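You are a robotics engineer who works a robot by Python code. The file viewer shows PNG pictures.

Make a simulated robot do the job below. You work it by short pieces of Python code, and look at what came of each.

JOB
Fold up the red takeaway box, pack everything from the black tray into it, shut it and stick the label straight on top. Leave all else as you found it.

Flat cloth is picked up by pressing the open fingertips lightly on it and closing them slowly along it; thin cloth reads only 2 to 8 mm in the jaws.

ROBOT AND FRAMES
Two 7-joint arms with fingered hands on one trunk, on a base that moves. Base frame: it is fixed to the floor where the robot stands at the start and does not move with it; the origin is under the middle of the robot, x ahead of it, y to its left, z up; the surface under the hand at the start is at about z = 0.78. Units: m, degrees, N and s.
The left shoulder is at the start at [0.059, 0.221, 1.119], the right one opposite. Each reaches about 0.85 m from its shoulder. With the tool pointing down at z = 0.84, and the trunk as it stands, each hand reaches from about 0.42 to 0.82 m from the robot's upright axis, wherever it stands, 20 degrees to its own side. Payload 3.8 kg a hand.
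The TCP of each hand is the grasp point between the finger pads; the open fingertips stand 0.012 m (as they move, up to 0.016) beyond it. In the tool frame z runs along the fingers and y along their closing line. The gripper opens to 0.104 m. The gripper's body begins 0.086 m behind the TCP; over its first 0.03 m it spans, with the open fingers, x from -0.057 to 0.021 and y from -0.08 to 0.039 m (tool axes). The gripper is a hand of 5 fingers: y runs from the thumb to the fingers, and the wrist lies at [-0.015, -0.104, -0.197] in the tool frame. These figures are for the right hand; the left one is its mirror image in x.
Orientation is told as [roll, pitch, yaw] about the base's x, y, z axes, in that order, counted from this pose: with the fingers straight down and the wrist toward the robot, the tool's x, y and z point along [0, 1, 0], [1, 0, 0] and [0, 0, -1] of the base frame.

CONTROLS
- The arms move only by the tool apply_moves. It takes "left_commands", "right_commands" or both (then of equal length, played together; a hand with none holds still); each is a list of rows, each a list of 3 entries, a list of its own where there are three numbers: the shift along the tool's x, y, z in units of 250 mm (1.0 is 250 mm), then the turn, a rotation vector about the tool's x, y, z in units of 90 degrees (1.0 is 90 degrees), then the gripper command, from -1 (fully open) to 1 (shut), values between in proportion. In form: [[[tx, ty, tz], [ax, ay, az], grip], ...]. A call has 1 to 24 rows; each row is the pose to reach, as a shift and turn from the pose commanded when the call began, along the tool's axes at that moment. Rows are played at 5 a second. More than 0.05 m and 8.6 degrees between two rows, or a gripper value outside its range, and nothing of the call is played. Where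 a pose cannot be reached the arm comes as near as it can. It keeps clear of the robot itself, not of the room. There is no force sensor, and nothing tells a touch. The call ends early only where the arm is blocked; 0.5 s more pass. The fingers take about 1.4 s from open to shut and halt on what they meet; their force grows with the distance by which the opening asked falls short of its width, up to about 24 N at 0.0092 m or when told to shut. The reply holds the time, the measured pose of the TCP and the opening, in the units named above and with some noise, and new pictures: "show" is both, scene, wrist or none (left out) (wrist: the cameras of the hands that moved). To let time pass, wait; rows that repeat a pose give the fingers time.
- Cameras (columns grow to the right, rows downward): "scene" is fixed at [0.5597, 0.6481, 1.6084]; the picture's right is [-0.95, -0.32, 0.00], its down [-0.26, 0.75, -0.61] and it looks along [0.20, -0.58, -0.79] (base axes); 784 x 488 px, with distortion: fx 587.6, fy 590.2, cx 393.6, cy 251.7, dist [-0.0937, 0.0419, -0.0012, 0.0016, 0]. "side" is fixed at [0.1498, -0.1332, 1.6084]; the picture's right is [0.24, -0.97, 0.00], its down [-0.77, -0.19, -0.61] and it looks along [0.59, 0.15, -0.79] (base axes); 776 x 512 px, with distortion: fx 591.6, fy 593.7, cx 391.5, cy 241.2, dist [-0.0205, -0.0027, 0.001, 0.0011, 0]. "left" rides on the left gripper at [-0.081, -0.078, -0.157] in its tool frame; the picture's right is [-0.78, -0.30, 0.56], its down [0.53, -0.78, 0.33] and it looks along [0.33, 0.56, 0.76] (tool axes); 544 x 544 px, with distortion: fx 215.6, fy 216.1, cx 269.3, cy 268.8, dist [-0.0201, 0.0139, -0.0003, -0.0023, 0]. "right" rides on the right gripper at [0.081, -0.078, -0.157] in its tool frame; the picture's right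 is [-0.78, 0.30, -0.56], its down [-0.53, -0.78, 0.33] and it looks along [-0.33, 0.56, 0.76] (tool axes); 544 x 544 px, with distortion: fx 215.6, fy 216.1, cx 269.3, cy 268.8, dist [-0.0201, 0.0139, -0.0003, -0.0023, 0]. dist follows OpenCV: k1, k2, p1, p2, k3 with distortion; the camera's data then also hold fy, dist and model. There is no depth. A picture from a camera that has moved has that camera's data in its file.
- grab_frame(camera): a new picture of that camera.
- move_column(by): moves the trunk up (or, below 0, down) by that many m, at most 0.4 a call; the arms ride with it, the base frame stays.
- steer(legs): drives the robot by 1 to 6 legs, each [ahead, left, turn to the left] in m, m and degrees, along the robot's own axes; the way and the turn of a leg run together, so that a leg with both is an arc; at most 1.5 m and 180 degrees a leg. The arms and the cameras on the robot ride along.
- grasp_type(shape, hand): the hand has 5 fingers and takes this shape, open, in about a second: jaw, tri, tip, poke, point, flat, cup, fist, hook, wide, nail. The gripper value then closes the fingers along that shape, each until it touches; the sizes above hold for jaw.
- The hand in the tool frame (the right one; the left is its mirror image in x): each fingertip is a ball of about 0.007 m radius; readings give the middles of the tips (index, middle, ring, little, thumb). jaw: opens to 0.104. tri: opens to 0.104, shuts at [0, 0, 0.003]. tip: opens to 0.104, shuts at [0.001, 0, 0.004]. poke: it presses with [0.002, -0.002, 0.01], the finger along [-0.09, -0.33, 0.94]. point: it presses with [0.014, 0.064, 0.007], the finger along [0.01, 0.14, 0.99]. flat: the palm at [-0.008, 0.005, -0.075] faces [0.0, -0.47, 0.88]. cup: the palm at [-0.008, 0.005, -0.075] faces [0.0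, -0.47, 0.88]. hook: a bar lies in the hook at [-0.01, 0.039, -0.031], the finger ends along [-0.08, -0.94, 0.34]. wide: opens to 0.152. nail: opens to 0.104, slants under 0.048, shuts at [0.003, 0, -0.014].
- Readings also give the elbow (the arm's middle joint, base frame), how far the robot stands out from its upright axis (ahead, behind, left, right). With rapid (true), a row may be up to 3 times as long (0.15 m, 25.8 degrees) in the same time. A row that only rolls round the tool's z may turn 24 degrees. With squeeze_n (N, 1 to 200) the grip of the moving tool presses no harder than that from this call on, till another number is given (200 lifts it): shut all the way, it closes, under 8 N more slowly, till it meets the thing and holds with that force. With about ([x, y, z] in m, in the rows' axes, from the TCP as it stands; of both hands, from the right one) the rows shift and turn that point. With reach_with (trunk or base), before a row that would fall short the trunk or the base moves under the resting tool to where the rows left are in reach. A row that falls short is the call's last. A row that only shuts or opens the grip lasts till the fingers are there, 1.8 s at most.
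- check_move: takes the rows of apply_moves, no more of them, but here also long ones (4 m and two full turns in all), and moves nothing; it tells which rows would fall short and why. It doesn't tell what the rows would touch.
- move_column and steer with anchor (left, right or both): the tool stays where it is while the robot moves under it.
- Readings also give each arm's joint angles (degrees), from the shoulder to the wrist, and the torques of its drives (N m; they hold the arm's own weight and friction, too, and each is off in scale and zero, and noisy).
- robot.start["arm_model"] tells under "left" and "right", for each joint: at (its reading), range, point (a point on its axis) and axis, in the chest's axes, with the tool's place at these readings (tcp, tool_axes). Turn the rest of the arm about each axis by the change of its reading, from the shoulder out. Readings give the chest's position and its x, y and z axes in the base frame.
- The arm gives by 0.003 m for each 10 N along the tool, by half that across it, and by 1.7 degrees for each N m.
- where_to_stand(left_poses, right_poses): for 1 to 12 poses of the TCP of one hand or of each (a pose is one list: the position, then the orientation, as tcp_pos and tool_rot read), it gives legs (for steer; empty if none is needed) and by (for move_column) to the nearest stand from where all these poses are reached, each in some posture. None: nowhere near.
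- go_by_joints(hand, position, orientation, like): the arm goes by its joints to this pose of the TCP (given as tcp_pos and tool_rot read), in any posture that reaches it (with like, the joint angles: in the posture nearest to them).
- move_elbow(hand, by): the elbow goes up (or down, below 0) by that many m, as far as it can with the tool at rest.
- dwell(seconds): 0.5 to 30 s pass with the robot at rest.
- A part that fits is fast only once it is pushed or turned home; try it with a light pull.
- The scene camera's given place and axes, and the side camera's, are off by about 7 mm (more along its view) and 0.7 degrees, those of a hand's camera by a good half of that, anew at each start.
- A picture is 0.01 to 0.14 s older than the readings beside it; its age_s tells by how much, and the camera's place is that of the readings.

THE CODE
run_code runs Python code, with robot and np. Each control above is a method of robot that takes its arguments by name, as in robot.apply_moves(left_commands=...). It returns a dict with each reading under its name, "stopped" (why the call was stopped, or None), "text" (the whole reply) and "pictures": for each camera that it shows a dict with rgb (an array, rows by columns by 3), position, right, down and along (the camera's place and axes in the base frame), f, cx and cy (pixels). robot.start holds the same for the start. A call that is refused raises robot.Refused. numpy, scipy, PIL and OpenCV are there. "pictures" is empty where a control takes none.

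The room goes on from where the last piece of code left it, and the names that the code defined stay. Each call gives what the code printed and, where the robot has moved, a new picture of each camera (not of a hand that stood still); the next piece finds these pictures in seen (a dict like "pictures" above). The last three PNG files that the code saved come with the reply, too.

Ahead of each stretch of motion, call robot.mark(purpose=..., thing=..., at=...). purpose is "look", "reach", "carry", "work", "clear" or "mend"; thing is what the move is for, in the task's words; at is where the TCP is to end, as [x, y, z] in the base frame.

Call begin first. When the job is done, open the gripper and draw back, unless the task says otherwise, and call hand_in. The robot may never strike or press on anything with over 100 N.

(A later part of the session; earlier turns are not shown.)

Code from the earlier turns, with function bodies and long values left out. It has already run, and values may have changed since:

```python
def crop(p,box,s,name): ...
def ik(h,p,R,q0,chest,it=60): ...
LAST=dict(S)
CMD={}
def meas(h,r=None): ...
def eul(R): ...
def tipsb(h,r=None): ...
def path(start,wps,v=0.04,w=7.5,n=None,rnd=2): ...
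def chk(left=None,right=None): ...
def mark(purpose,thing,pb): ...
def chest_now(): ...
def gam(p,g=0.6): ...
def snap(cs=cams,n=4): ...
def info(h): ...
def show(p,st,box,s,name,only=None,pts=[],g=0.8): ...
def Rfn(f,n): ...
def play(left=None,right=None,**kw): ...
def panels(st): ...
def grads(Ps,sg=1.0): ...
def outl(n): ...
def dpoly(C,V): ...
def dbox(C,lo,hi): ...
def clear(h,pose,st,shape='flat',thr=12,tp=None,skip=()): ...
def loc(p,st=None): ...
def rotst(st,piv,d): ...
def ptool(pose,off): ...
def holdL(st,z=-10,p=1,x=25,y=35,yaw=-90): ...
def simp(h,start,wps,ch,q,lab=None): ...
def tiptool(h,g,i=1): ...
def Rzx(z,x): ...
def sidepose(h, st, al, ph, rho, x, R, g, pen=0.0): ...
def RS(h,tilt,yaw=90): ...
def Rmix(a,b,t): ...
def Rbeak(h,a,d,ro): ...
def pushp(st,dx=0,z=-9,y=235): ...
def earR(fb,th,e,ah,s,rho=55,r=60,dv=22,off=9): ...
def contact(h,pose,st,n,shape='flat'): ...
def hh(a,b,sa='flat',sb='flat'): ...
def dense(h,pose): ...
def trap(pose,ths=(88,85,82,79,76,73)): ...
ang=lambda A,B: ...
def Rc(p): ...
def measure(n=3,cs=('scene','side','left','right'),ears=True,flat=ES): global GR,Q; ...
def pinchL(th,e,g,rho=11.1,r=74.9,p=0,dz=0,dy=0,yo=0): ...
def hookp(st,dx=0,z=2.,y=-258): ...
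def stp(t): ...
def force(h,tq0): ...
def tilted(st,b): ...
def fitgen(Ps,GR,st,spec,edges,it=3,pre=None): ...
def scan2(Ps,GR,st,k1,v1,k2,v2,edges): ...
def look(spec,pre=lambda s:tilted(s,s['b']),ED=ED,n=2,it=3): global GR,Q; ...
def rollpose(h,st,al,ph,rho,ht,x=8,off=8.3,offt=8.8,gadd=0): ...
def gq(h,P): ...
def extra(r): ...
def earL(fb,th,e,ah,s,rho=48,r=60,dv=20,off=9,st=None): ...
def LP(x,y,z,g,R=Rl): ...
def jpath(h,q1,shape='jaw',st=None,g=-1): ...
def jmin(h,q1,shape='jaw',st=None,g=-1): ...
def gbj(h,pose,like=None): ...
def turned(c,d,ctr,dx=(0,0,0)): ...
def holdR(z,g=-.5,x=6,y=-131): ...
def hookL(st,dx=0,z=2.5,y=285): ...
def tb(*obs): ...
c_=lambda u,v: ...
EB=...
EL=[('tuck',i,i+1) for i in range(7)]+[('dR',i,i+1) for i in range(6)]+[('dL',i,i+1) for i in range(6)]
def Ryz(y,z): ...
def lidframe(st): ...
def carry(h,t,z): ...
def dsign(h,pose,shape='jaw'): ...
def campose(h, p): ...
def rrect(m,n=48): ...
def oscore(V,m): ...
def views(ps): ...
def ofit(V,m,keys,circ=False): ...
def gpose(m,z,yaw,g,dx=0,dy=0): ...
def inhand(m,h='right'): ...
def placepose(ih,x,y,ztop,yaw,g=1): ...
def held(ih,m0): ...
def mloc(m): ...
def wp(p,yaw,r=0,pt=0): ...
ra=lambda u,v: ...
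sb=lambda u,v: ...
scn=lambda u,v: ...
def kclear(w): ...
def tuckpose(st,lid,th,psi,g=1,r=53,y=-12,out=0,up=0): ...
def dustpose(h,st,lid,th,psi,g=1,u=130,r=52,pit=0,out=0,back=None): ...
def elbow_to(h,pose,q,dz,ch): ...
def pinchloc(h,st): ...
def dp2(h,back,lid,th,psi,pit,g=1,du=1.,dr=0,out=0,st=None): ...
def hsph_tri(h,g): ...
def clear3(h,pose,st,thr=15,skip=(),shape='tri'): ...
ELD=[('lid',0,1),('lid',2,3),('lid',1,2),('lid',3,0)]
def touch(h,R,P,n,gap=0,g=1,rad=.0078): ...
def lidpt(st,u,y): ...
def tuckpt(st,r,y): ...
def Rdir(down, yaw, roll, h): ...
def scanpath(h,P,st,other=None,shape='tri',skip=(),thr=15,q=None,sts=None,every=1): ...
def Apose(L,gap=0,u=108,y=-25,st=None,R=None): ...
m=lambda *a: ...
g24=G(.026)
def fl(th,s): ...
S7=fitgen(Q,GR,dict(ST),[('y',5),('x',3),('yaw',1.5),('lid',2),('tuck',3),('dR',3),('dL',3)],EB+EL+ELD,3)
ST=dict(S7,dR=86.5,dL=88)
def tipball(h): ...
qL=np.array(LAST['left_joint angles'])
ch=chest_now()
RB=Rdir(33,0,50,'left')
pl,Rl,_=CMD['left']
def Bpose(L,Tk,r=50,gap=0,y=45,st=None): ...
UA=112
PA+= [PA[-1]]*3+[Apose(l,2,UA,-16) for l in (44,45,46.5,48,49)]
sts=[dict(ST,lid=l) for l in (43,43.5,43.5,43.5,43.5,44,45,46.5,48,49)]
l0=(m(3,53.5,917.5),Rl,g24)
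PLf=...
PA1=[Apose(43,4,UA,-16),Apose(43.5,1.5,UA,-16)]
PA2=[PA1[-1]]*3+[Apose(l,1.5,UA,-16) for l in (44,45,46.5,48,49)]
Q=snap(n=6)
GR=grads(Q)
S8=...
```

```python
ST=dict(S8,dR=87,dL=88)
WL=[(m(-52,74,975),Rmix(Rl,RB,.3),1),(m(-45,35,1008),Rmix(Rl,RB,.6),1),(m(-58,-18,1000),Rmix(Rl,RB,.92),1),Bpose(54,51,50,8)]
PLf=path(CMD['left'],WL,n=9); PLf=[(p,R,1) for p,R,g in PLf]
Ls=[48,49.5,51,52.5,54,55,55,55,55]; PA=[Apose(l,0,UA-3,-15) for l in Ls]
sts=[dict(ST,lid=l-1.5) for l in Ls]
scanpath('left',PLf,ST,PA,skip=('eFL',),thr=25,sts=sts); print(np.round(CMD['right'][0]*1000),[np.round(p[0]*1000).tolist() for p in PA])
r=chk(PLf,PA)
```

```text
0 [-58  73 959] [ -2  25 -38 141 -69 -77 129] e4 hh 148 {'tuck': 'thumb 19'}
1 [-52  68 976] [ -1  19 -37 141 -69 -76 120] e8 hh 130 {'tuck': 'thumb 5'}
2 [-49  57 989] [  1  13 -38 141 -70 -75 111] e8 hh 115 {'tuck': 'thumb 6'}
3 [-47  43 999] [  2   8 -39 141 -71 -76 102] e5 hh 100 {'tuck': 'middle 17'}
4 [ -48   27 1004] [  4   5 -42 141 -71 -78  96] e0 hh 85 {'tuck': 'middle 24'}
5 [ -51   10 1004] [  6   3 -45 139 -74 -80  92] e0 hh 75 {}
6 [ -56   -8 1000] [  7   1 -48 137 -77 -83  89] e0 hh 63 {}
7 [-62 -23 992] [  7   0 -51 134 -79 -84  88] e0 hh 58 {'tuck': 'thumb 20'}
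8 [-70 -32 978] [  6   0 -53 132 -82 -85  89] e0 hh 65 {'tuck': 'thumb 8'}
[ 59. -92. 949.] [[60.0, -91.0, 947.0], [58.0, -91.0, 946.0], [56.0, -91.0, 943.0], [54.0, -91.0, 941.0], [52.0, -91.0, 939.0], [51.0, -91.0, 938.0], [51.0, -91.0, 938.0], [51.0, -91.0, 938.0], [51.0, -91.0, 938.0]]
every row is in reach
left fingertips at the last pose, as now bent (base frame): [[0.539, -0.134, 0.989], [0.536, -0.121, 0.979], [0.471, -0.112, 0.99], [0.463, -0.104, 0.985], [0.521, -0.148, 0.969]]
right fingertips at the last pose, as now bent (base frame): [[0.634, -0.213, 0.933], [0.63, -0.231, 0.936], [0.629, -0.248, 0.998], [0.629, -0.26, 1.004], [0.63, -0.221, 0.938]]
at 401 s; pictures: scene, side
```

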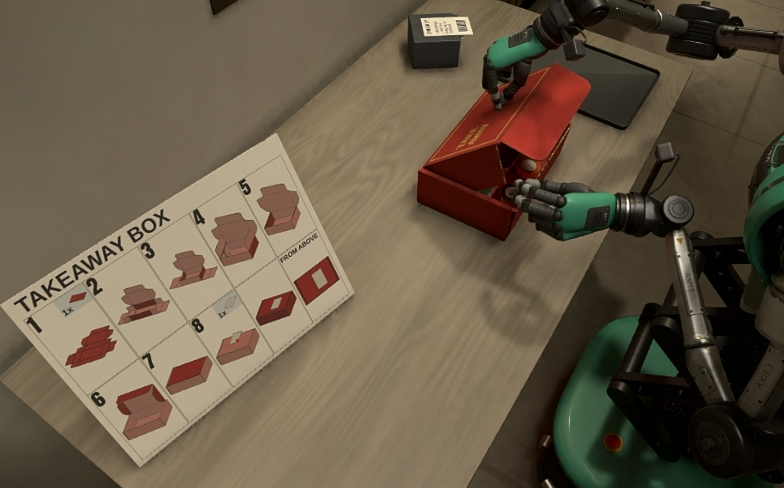

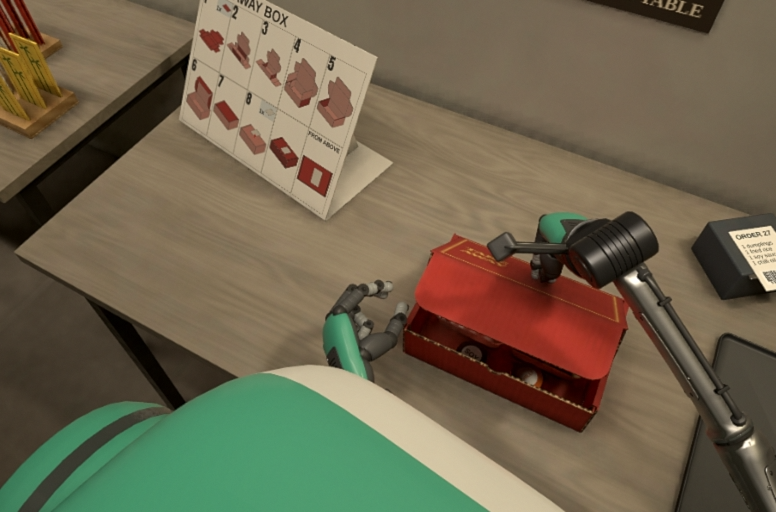

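```python
WL=[(m(-50,88,968),Rmix(Rl,RB,.2),1),(m(-42,52,1006),Rmix(Rl,RB,.55),1),(m(-56,-14,1000),Rmix(Rl,RB,.92),1),Bpose(54,51,50,8)]
PLf=path(CMD['left'],WL,n=9); PLf=[(p,R,1) for p,R,g in PLf]
Ls=[48.5,50.5,52.5,54,55,55,55,55,55]; PA=[Apose(l,0,UA-3,-15) for l in Ls]
sts=[dict(ST,lid=l-1.5) for l in Ls]
scanpath('left',PLf,ST,PA,skip=('eFL',),thr=25,sts=sts)
mark('reach','tuck flap of the red takeaway box',PLf[-1][0])
play(PLf,PA)
Q=snap(n=6); GR=grads(Q)
S9=fitgen(Q,GR,dict(ST,lid=53),[('lid',4),('y',4),('x',5),('yaw',1.5),('tuck',3),('dR',3),('dL',3),('back',2)],EB+EL+ELD,3)
show(Q['scene'],S9,(380,20,680,270),4,'a.png',g=.7); show(Q['side'],S9,(340,170,690,450),3.5,'b.png',g=.7); info('right'); info('left')
print('gap to lid',np.round(dpoly(tipsb('right'),panels(S9)['lid'])*1000-8.25,1),'gap to tuck',np.round(dpoly(tipsb('left'),panels(S9)['tuck'])*1000-8.25,1))
```

```text
0 [-56  81 957] [ -3  27 -36 141 -68 -76 132] e5 hh 150 {'tuck': 'thumb 24'}
1 [-49  79 976] [ -2  20 -35 141 -68 -74 123] e10 hh 130 {'tuck': 'thumb 14'}
2 [-46  68 989] [  0  13 -35 141 -69 -73 112] e10 hh 113 {'tuck': 'thumb 14'}
3 [-44  54 999] [  1   7 -37 141 -71 -73 103] e8 hh 101 {'tuck': 'thumb 21'}
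4 [ -46   37 1003] [  2   4 -39 141 -72 -75  96] e3 hh 88 {'tuck': 'middle 25'}
5 [ -49   17 1003] [  3   2 -43 140 -74 -77  92] e0 hh 80 {}
6 [ -54   -3 1000] [  5  -1 -47 137 -77 -79  88] e0 hh 65 {}
7 [-61 -20 992] [  5  -2 -50 135 -80 -81  87] e0 hh 59 {'tuck': 'thumb 19'}
8 [-70 -32 978] [  4  -2 -52 132 -83 -83  88] e0 hh 65 {'tuck': 'thumb 8'}
left p [-71.  -32.7 980. ] rpy [-49.7 -32.6  65.9] err [-1.4 -0.2  2.4] [-0.   0.   0.5] gap 0.0002 tri q [16, 6, -58, 133, -76, -97, 90]
right p [ 51.5 -89.9 937.4] rpy [-0.2  0.1 25.1] err [ 0.6  1.  -0.5] [-0.2  0.   0.1] gap 0.0001 tri q [73, 24, -56, 100, 45, -85, 35]
{'lid': 53.0, 'y': -75.0, 'x': 43.3, 'yaw': 1.2, 'tuck': 52.8, 'dR': 82.5, 'dL': 87.8, 'back': 90.5}
right tips_tool [[10.1, 4.6, 5.0], [-9.0, -1.8, 2.2], [-25.3, -6.0, -60.4], [-35.9, -7.9, -65.8], [2.0, 1.0, 1.0]] 
   tips [[51.4, -78.8, 932.4], [53.7, -98.8, 935.2], [56.8, -115.1, 997.9], [59.6, -125.5, 1003.3], [51.6, -87.6, 936.4]] 
   tq [13.18, -1.65, 6.18, 2.45, 0.04, 0.41, -0.01]
left tips_tool [[-10.1, 1.7, 4.2], [9.4, 1.5, 2.1], [24.9, -5.8, -63.9], [35.7, -5.8, -70.1], [-0.4, 0.5, 0.7]] 
   tips [[-62.6, -37.8, 985.1], [-72.7, -25.5, 973.6], [-137.1, -21.7, 995.7], [-146.8, -14.8, 992.1], [-70.0, -32.6, 980.1]] 
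   tq [4.78, -2.89, 1.51, 4.81, -0.84, 0.83, -0.07]
gap to lid [-2.6  0.8 52.8 58.7  0.6] gap to tuck [19.8 11.5 61.2 66.5 17.1]
at 403 s; pictures: scene, right, left, side, a.png, b.png
```

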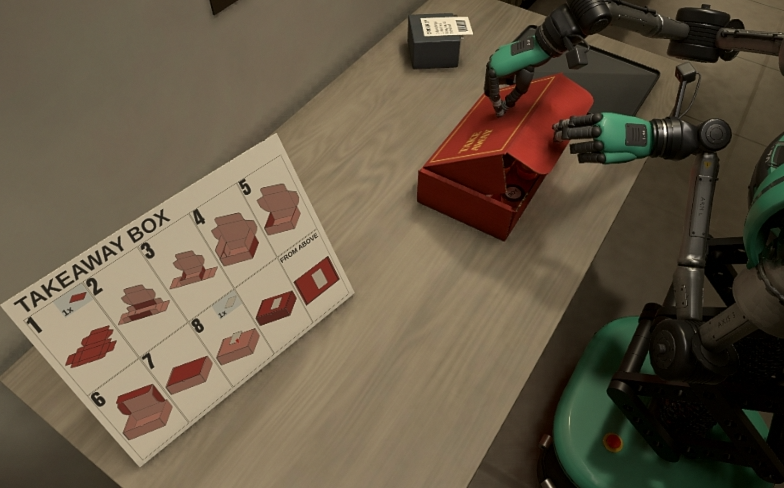

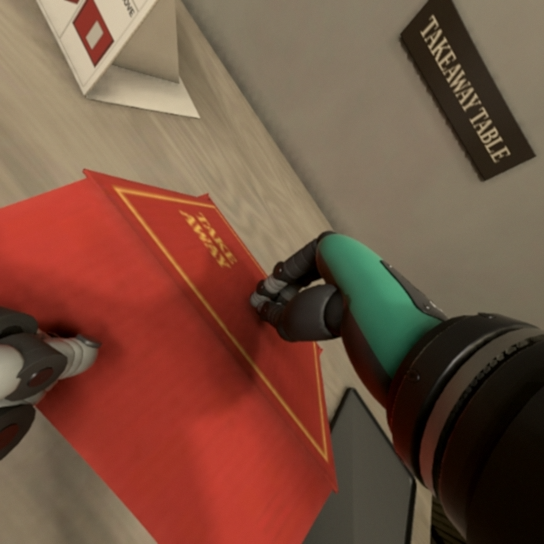

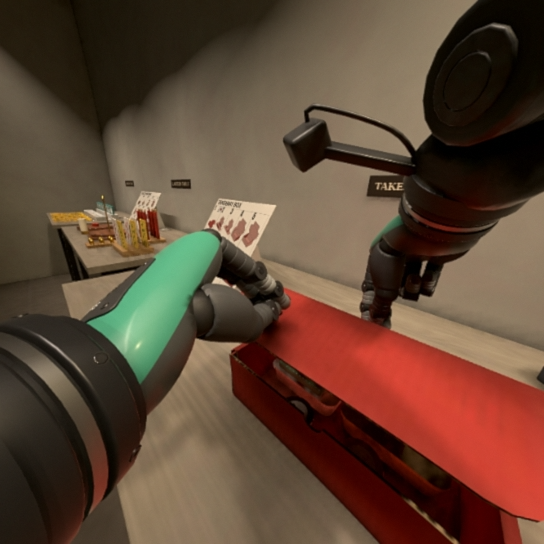

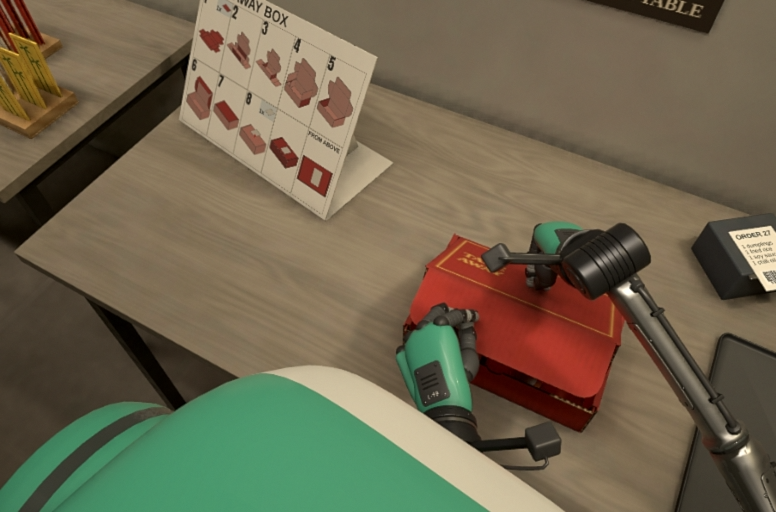

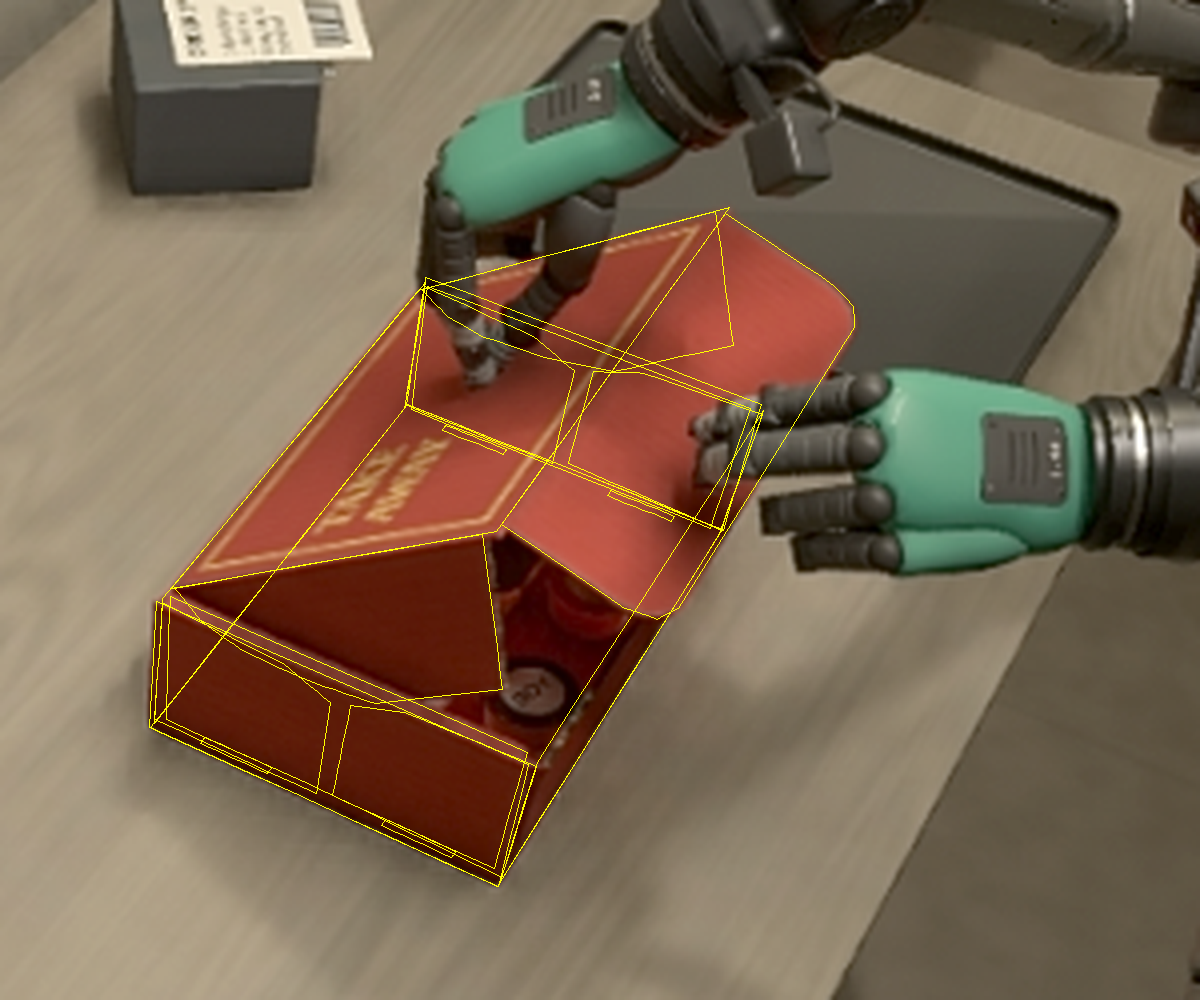

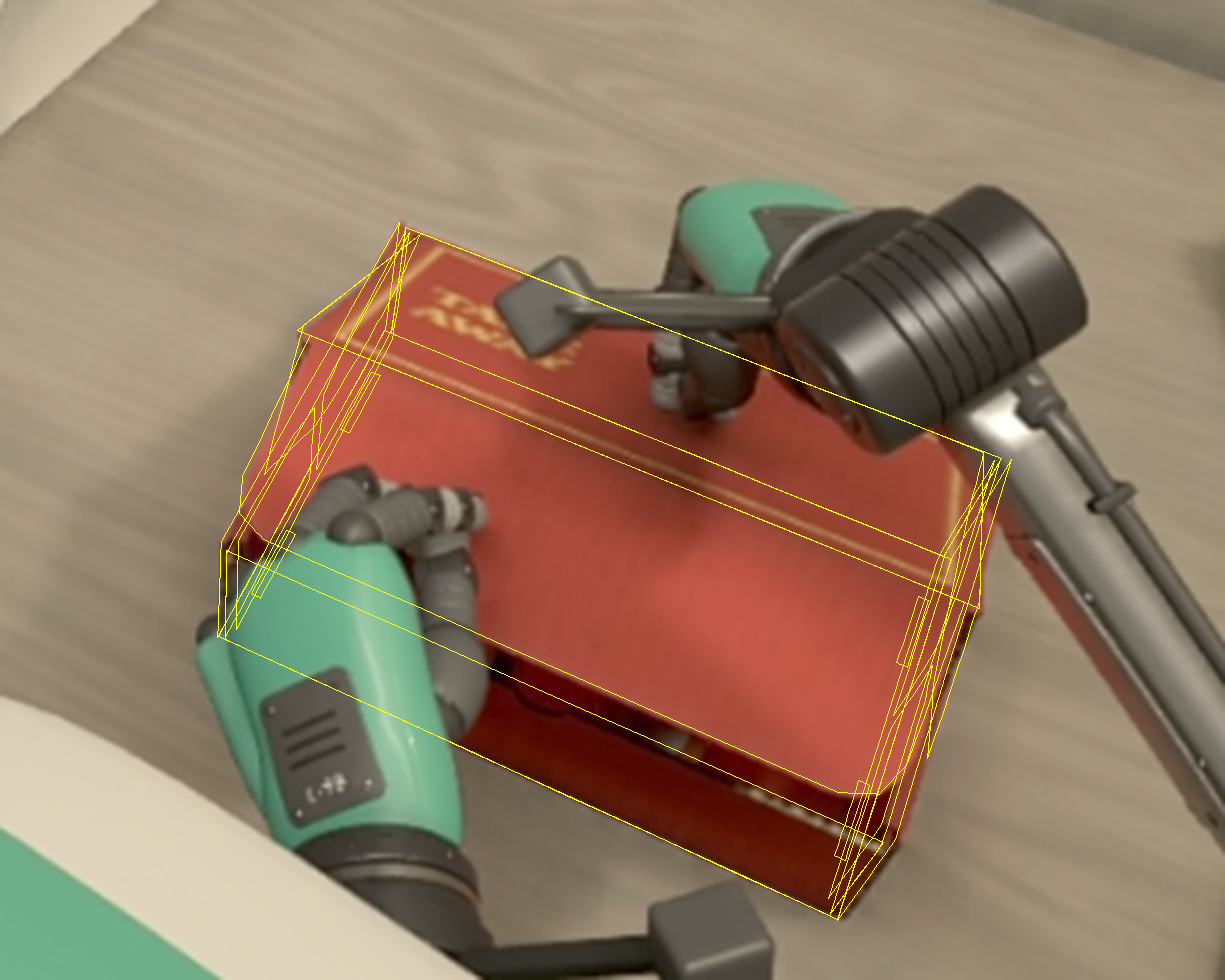

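```python
ST=dict(S9,dR=89,dL=89)
LT=[(53.5,54),(54.5,64),(55.5,75),(56.5,86),(57.5,96),(58.5,105),(59.5,111),(61,113.5)]
PLf=[Bpose(l,t,50,-1) for l,t in LT]; PA=[Apose(l+1.7,0,UA-3,-15) for l,t in LT]
sts=[dict(ST,lid=l,tuck=t) for l,t in LT]
scanpath('left',PLf,ST,PA,skip=('eFL','dL','lid'),thr=20,sts=sts)
mark('work','tuck flap of the red takeaway box',PLf[-1][0])
play(PLf,PA)
Q=snap(n=6); GR=grads(Q)
S10=fitgen(Q,GR,dict(ST,lid=61,tuck=112),[('lid',4),('tuck',8),('y',4),('x',5),('yaw',1.5),('back',2)],EB+EL+ELD,3)
show(Q['scene'],S10,(400,60,620,260),6,'a.png',g=.6); show(Q['left'],S10,(180,230,544,544),3.5,'b.png',g=.6); crop(gam(Q['side'],.6),(380,200,660,450),4.5,'c.png')
print('gap to lid',np.round(dpoly(tipsb('right'),panels(S10)['lid'])*1000-8.25,1),'gap to tuck',np.round(dpoly(tipsb('left'),panels(S10)['tuck'])*1000-8.25,1))
```

```text
0 [-66 -32 968] [ 15   8 -57 132 -75 -95  93] e0 hh 70 {'tuck': 'thumb 0'}
1 [-66 -32 954] [ 15   9 -57 130 -75 -95  96] e0 hh 79 {'tuck': 'middle -0'}
2 [-62 -31 940] [ 14  10 -57 129 -74 -94  98] e0 hh 86 {'tuck': 'middle -1'}
3 [-57 -31 929] [ 14  11 -57 127 -74 -93 100] e0 hh 90 {'tuck': 'middle -1'}
4 [-53 -31 920] [ 14  11 -56 126 -74 -92 102] e0 hh 88 {'tuck': 'index 0'}
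5 [-49 -31 913] [ 14  11 -56 124 -73 -92 103] e0 hh 85 {'tuck': 'index -0'}
6 [-45 -31 908] [ 14  11 -56 123 -73 -91 104] e0 hh 83 {'tuck': 'index -0'}
7 [-45 -31 903] [ 13  12 -56 123 -73 -91 105] e0 hh 82 {'tuck': 'index -0'}
left p [-48.3 -31.8 906. ] rpy [-49.9 -32.6  65.8] err [-3.5 -0.7  3.4] [-0.1 -0.1  0.3] gap 0.0002 tri q [13, 11, -56, 123, -73, -92, 105]
right p [ 40.3 -91.2 928.4] rpy [-0.2  0.  25.1] err [-1.9 -0.8  2.3] [-0.2 -0.1  0.1] gap 0.0001 tri q [71, 25, -57, 103, 44, -84, 36]
{'lid': 63.0, 'tuck': 97.8, 'y': -75.3, 'x': 41.1, 'yaw': 0.4, 'back': 90.4}
gap to lid [ 4.5  8.6 66.8 73.6  8.1] gap to tuck [-6.9 -2.9 65.6 73.7 -3.3]
at 405 s; pictures: scene, right, left, side, a.png, b.png, c.png
```

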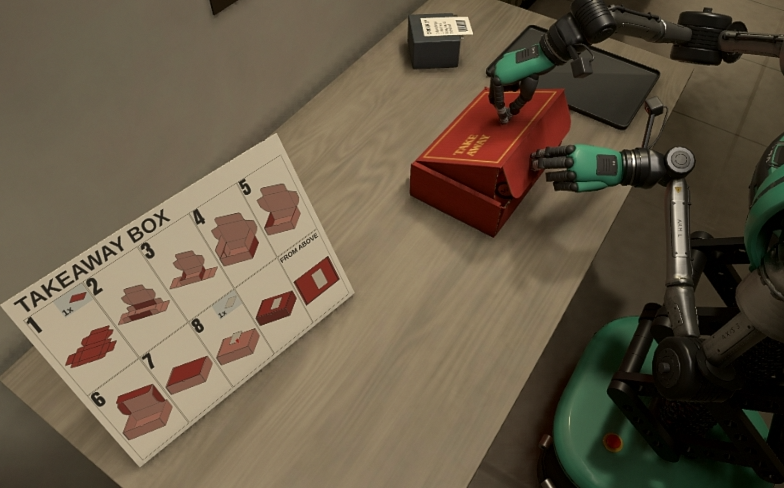

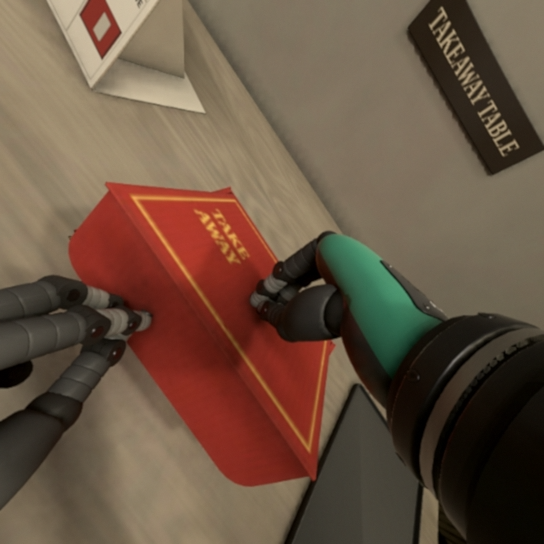

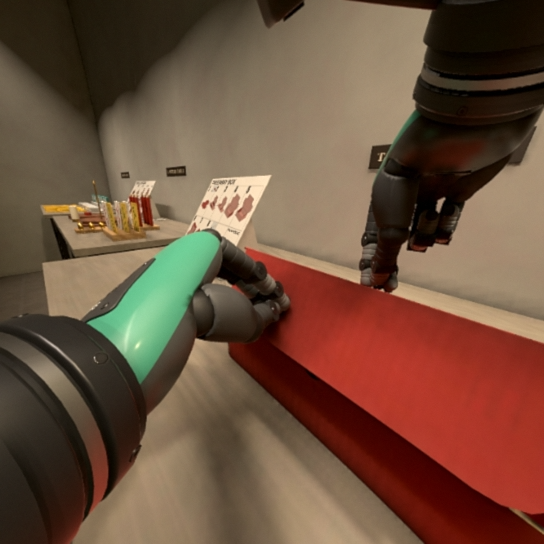

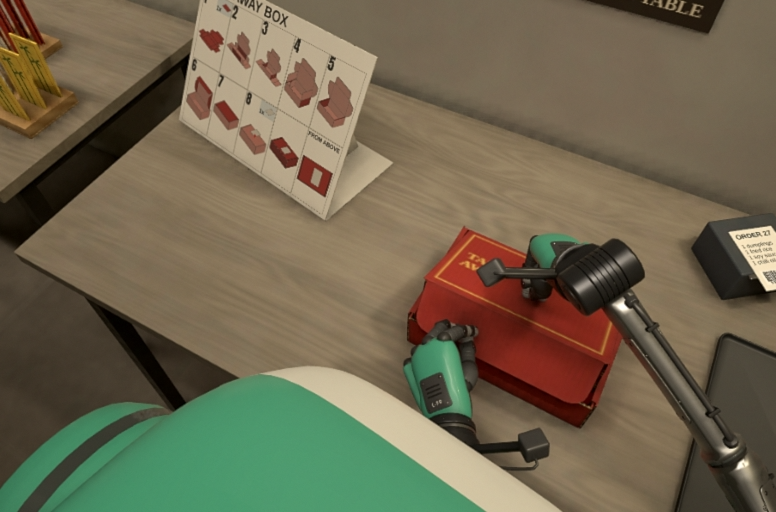

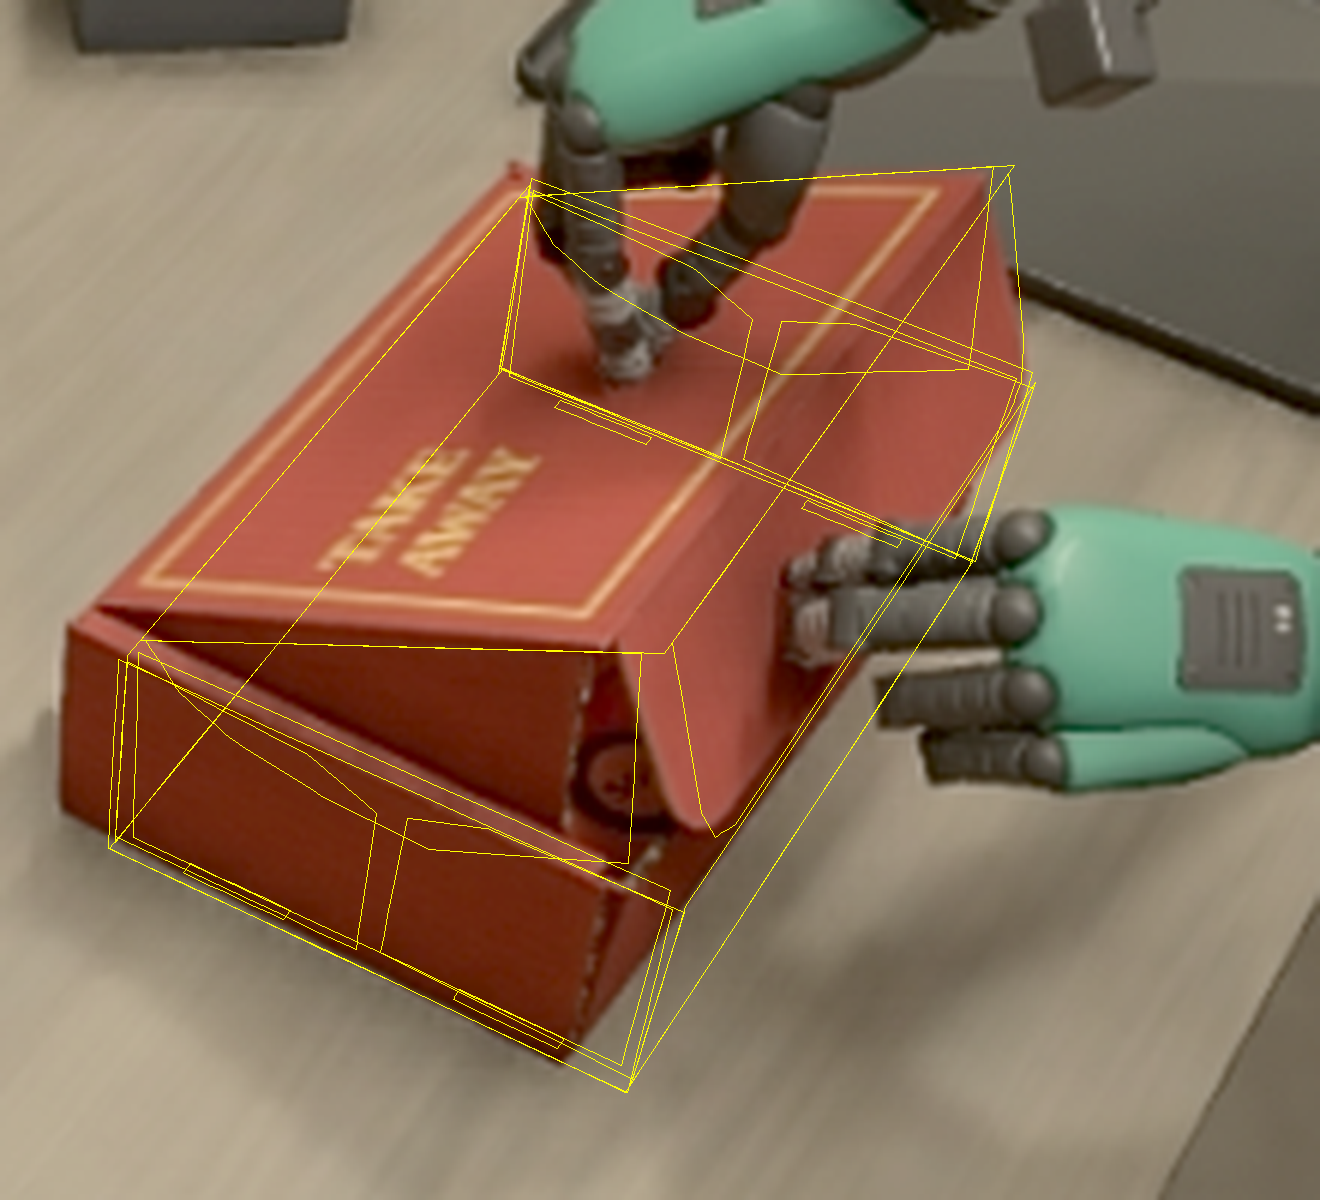

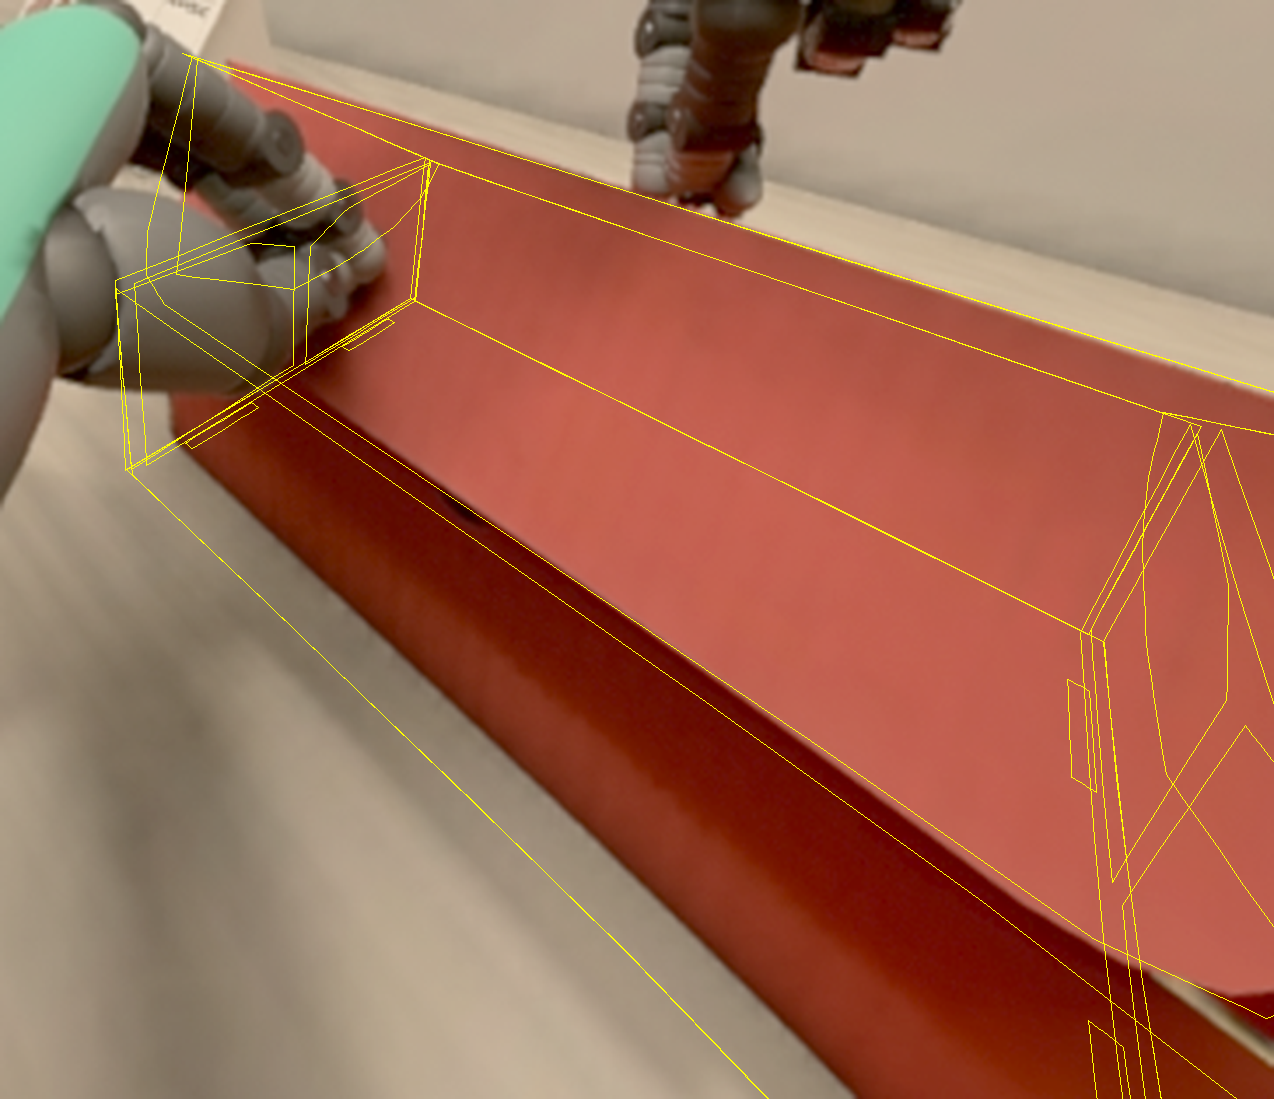

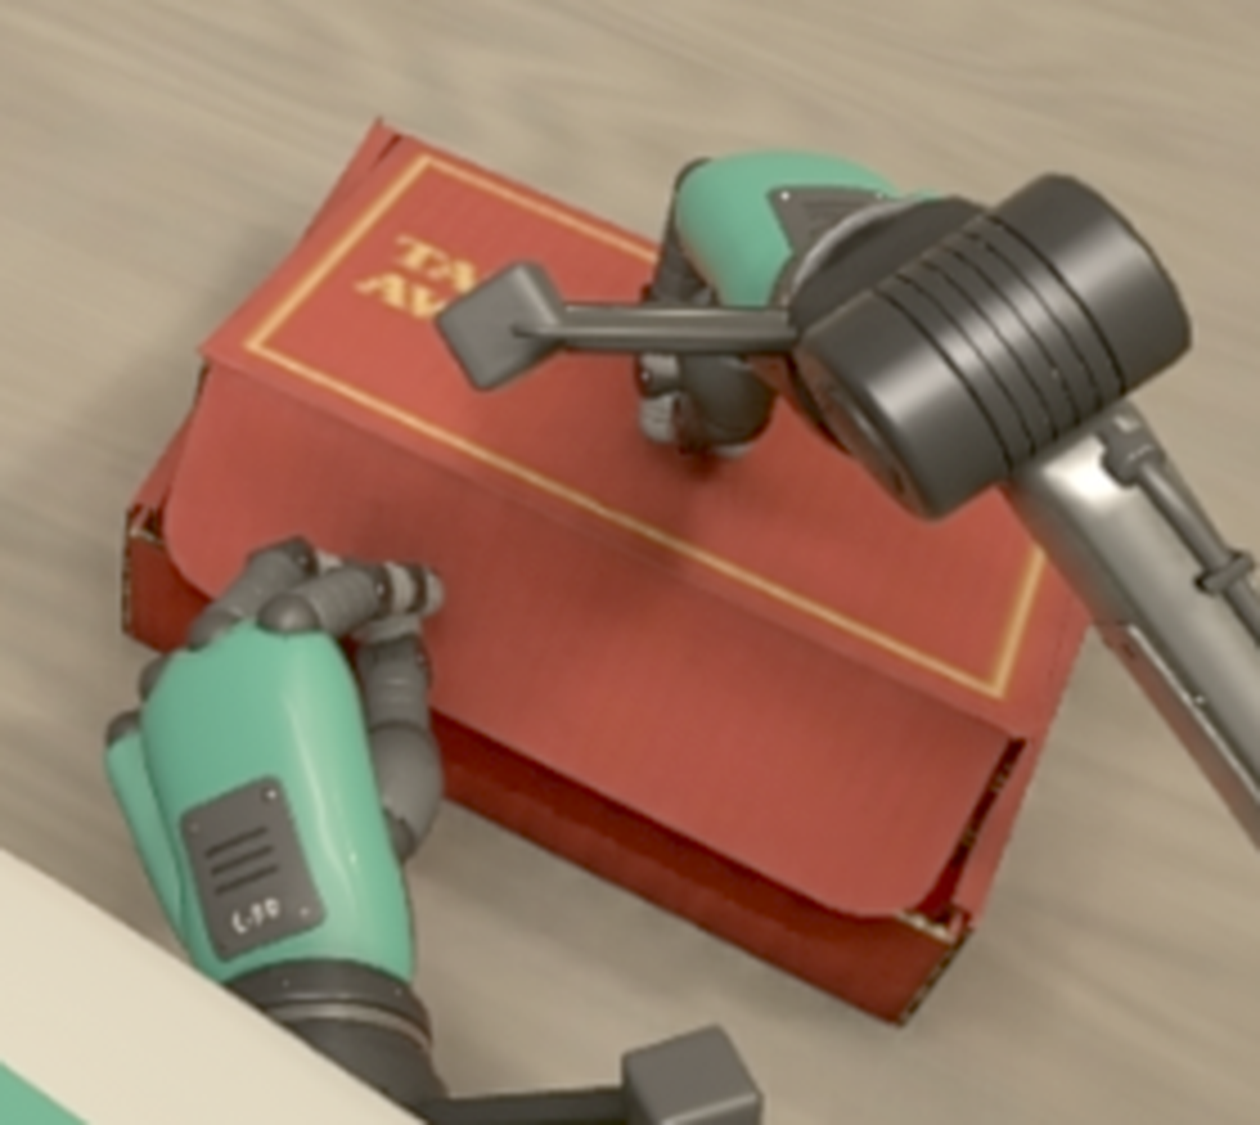

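```python
EBv=[('front',0,1),('front',2,3),('front',3,0),('oL',3,0),('oL',2,3),('oL',1,2),('oR',1,2),('oR',0,1),('iL',1,2)]
ET=EL[:7]+[('dL',5,6)]
S10=fitgen(Q,GR,dict(ST,x=57,y=-72,yaw=-3,lid=63,tuck=90),[('x',6),('yaw',3),('y',5),('lid',4),('tuck',8),('back',2),('front',2)],EBv+ET+ELD,4)
show(Q['scene'],S10,(400,60,620,260),6,'a.png',g=.6); show(Q['right'],S10,(40,150,400,510),3.5,'b.png',g=.6); show(Q['side'],S10,(380,200,660,450),4.5,'c.png',g=.6)
print('gap to lid',np.round(dpoly(tipsb('right'),panels(S10)['lid'])*1000-8.25,1),'gap to tuck',np.round(dpoly(tipsb('left'),panels(S10)['tuck'])*1000-8.25,1))
info('left'); info('right')
pn=panels(S10); print('tuck tip',np.round(pn['tuck'][3:5]*1000),'front top',np.round(pn['front'][1:3]*1000))
```

```text
{'x': 52.5, 'yaw': -4.9, 'y': -71.0, 'lid': 63.7, 'tuck': 90.0, 'back': 90.2, 'front': 87.3}
gap to lid [ 0.6  5.5 64.6 71.7  4.5] gap to tuck [ 1.6  4.9 73.1 80.6  4.8]
left tips_tool [[-9.8, 1.1, 2.7], [9.4, 1.5, 2.1], [25.7, -4.2, -64.5], [36.8, -5.6, -70.5], [-0.3, 1.1, 0.8]] 
   tips [[-41.5, -37.2, 911.4], [-49.9, -24.6, 899.6], [-114.7, -18.8, 922.2], [-124.8, -12.8, 917.5], [-47.1, -31.1, 906.4]] 
   tq [5.11, -2.75, 2.15, 5.01, -0.76, 0.49, -0.15]
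right tips_tool [[10.0, 5.2, 4.1], [-9.3, -1.4, 0.6], [-25.5, -6.5, -63.4], [-37.4, -6.7, -68.5], [2.0, 1.0, -0.1]] 
   tips [[40.8, -80.0, 924.3], [43.0, -100.2, 927.8], [45.2, -116.9, 991.9], [50.0, -127.7, 997.0], [40.4, -89.0, 928.5]] 
   tq [12.37, -0.57, 6.43, 2.69, -0.14, 0.15, -0.09]
tuck tip [[ -60. -167.  874.]
 [ -42.   42.  874.]] front top [[ -54. -197.  864.]
 [ -30.   71.  864.]]
at 405 s; pictures: a.png, b.png, c.png
```

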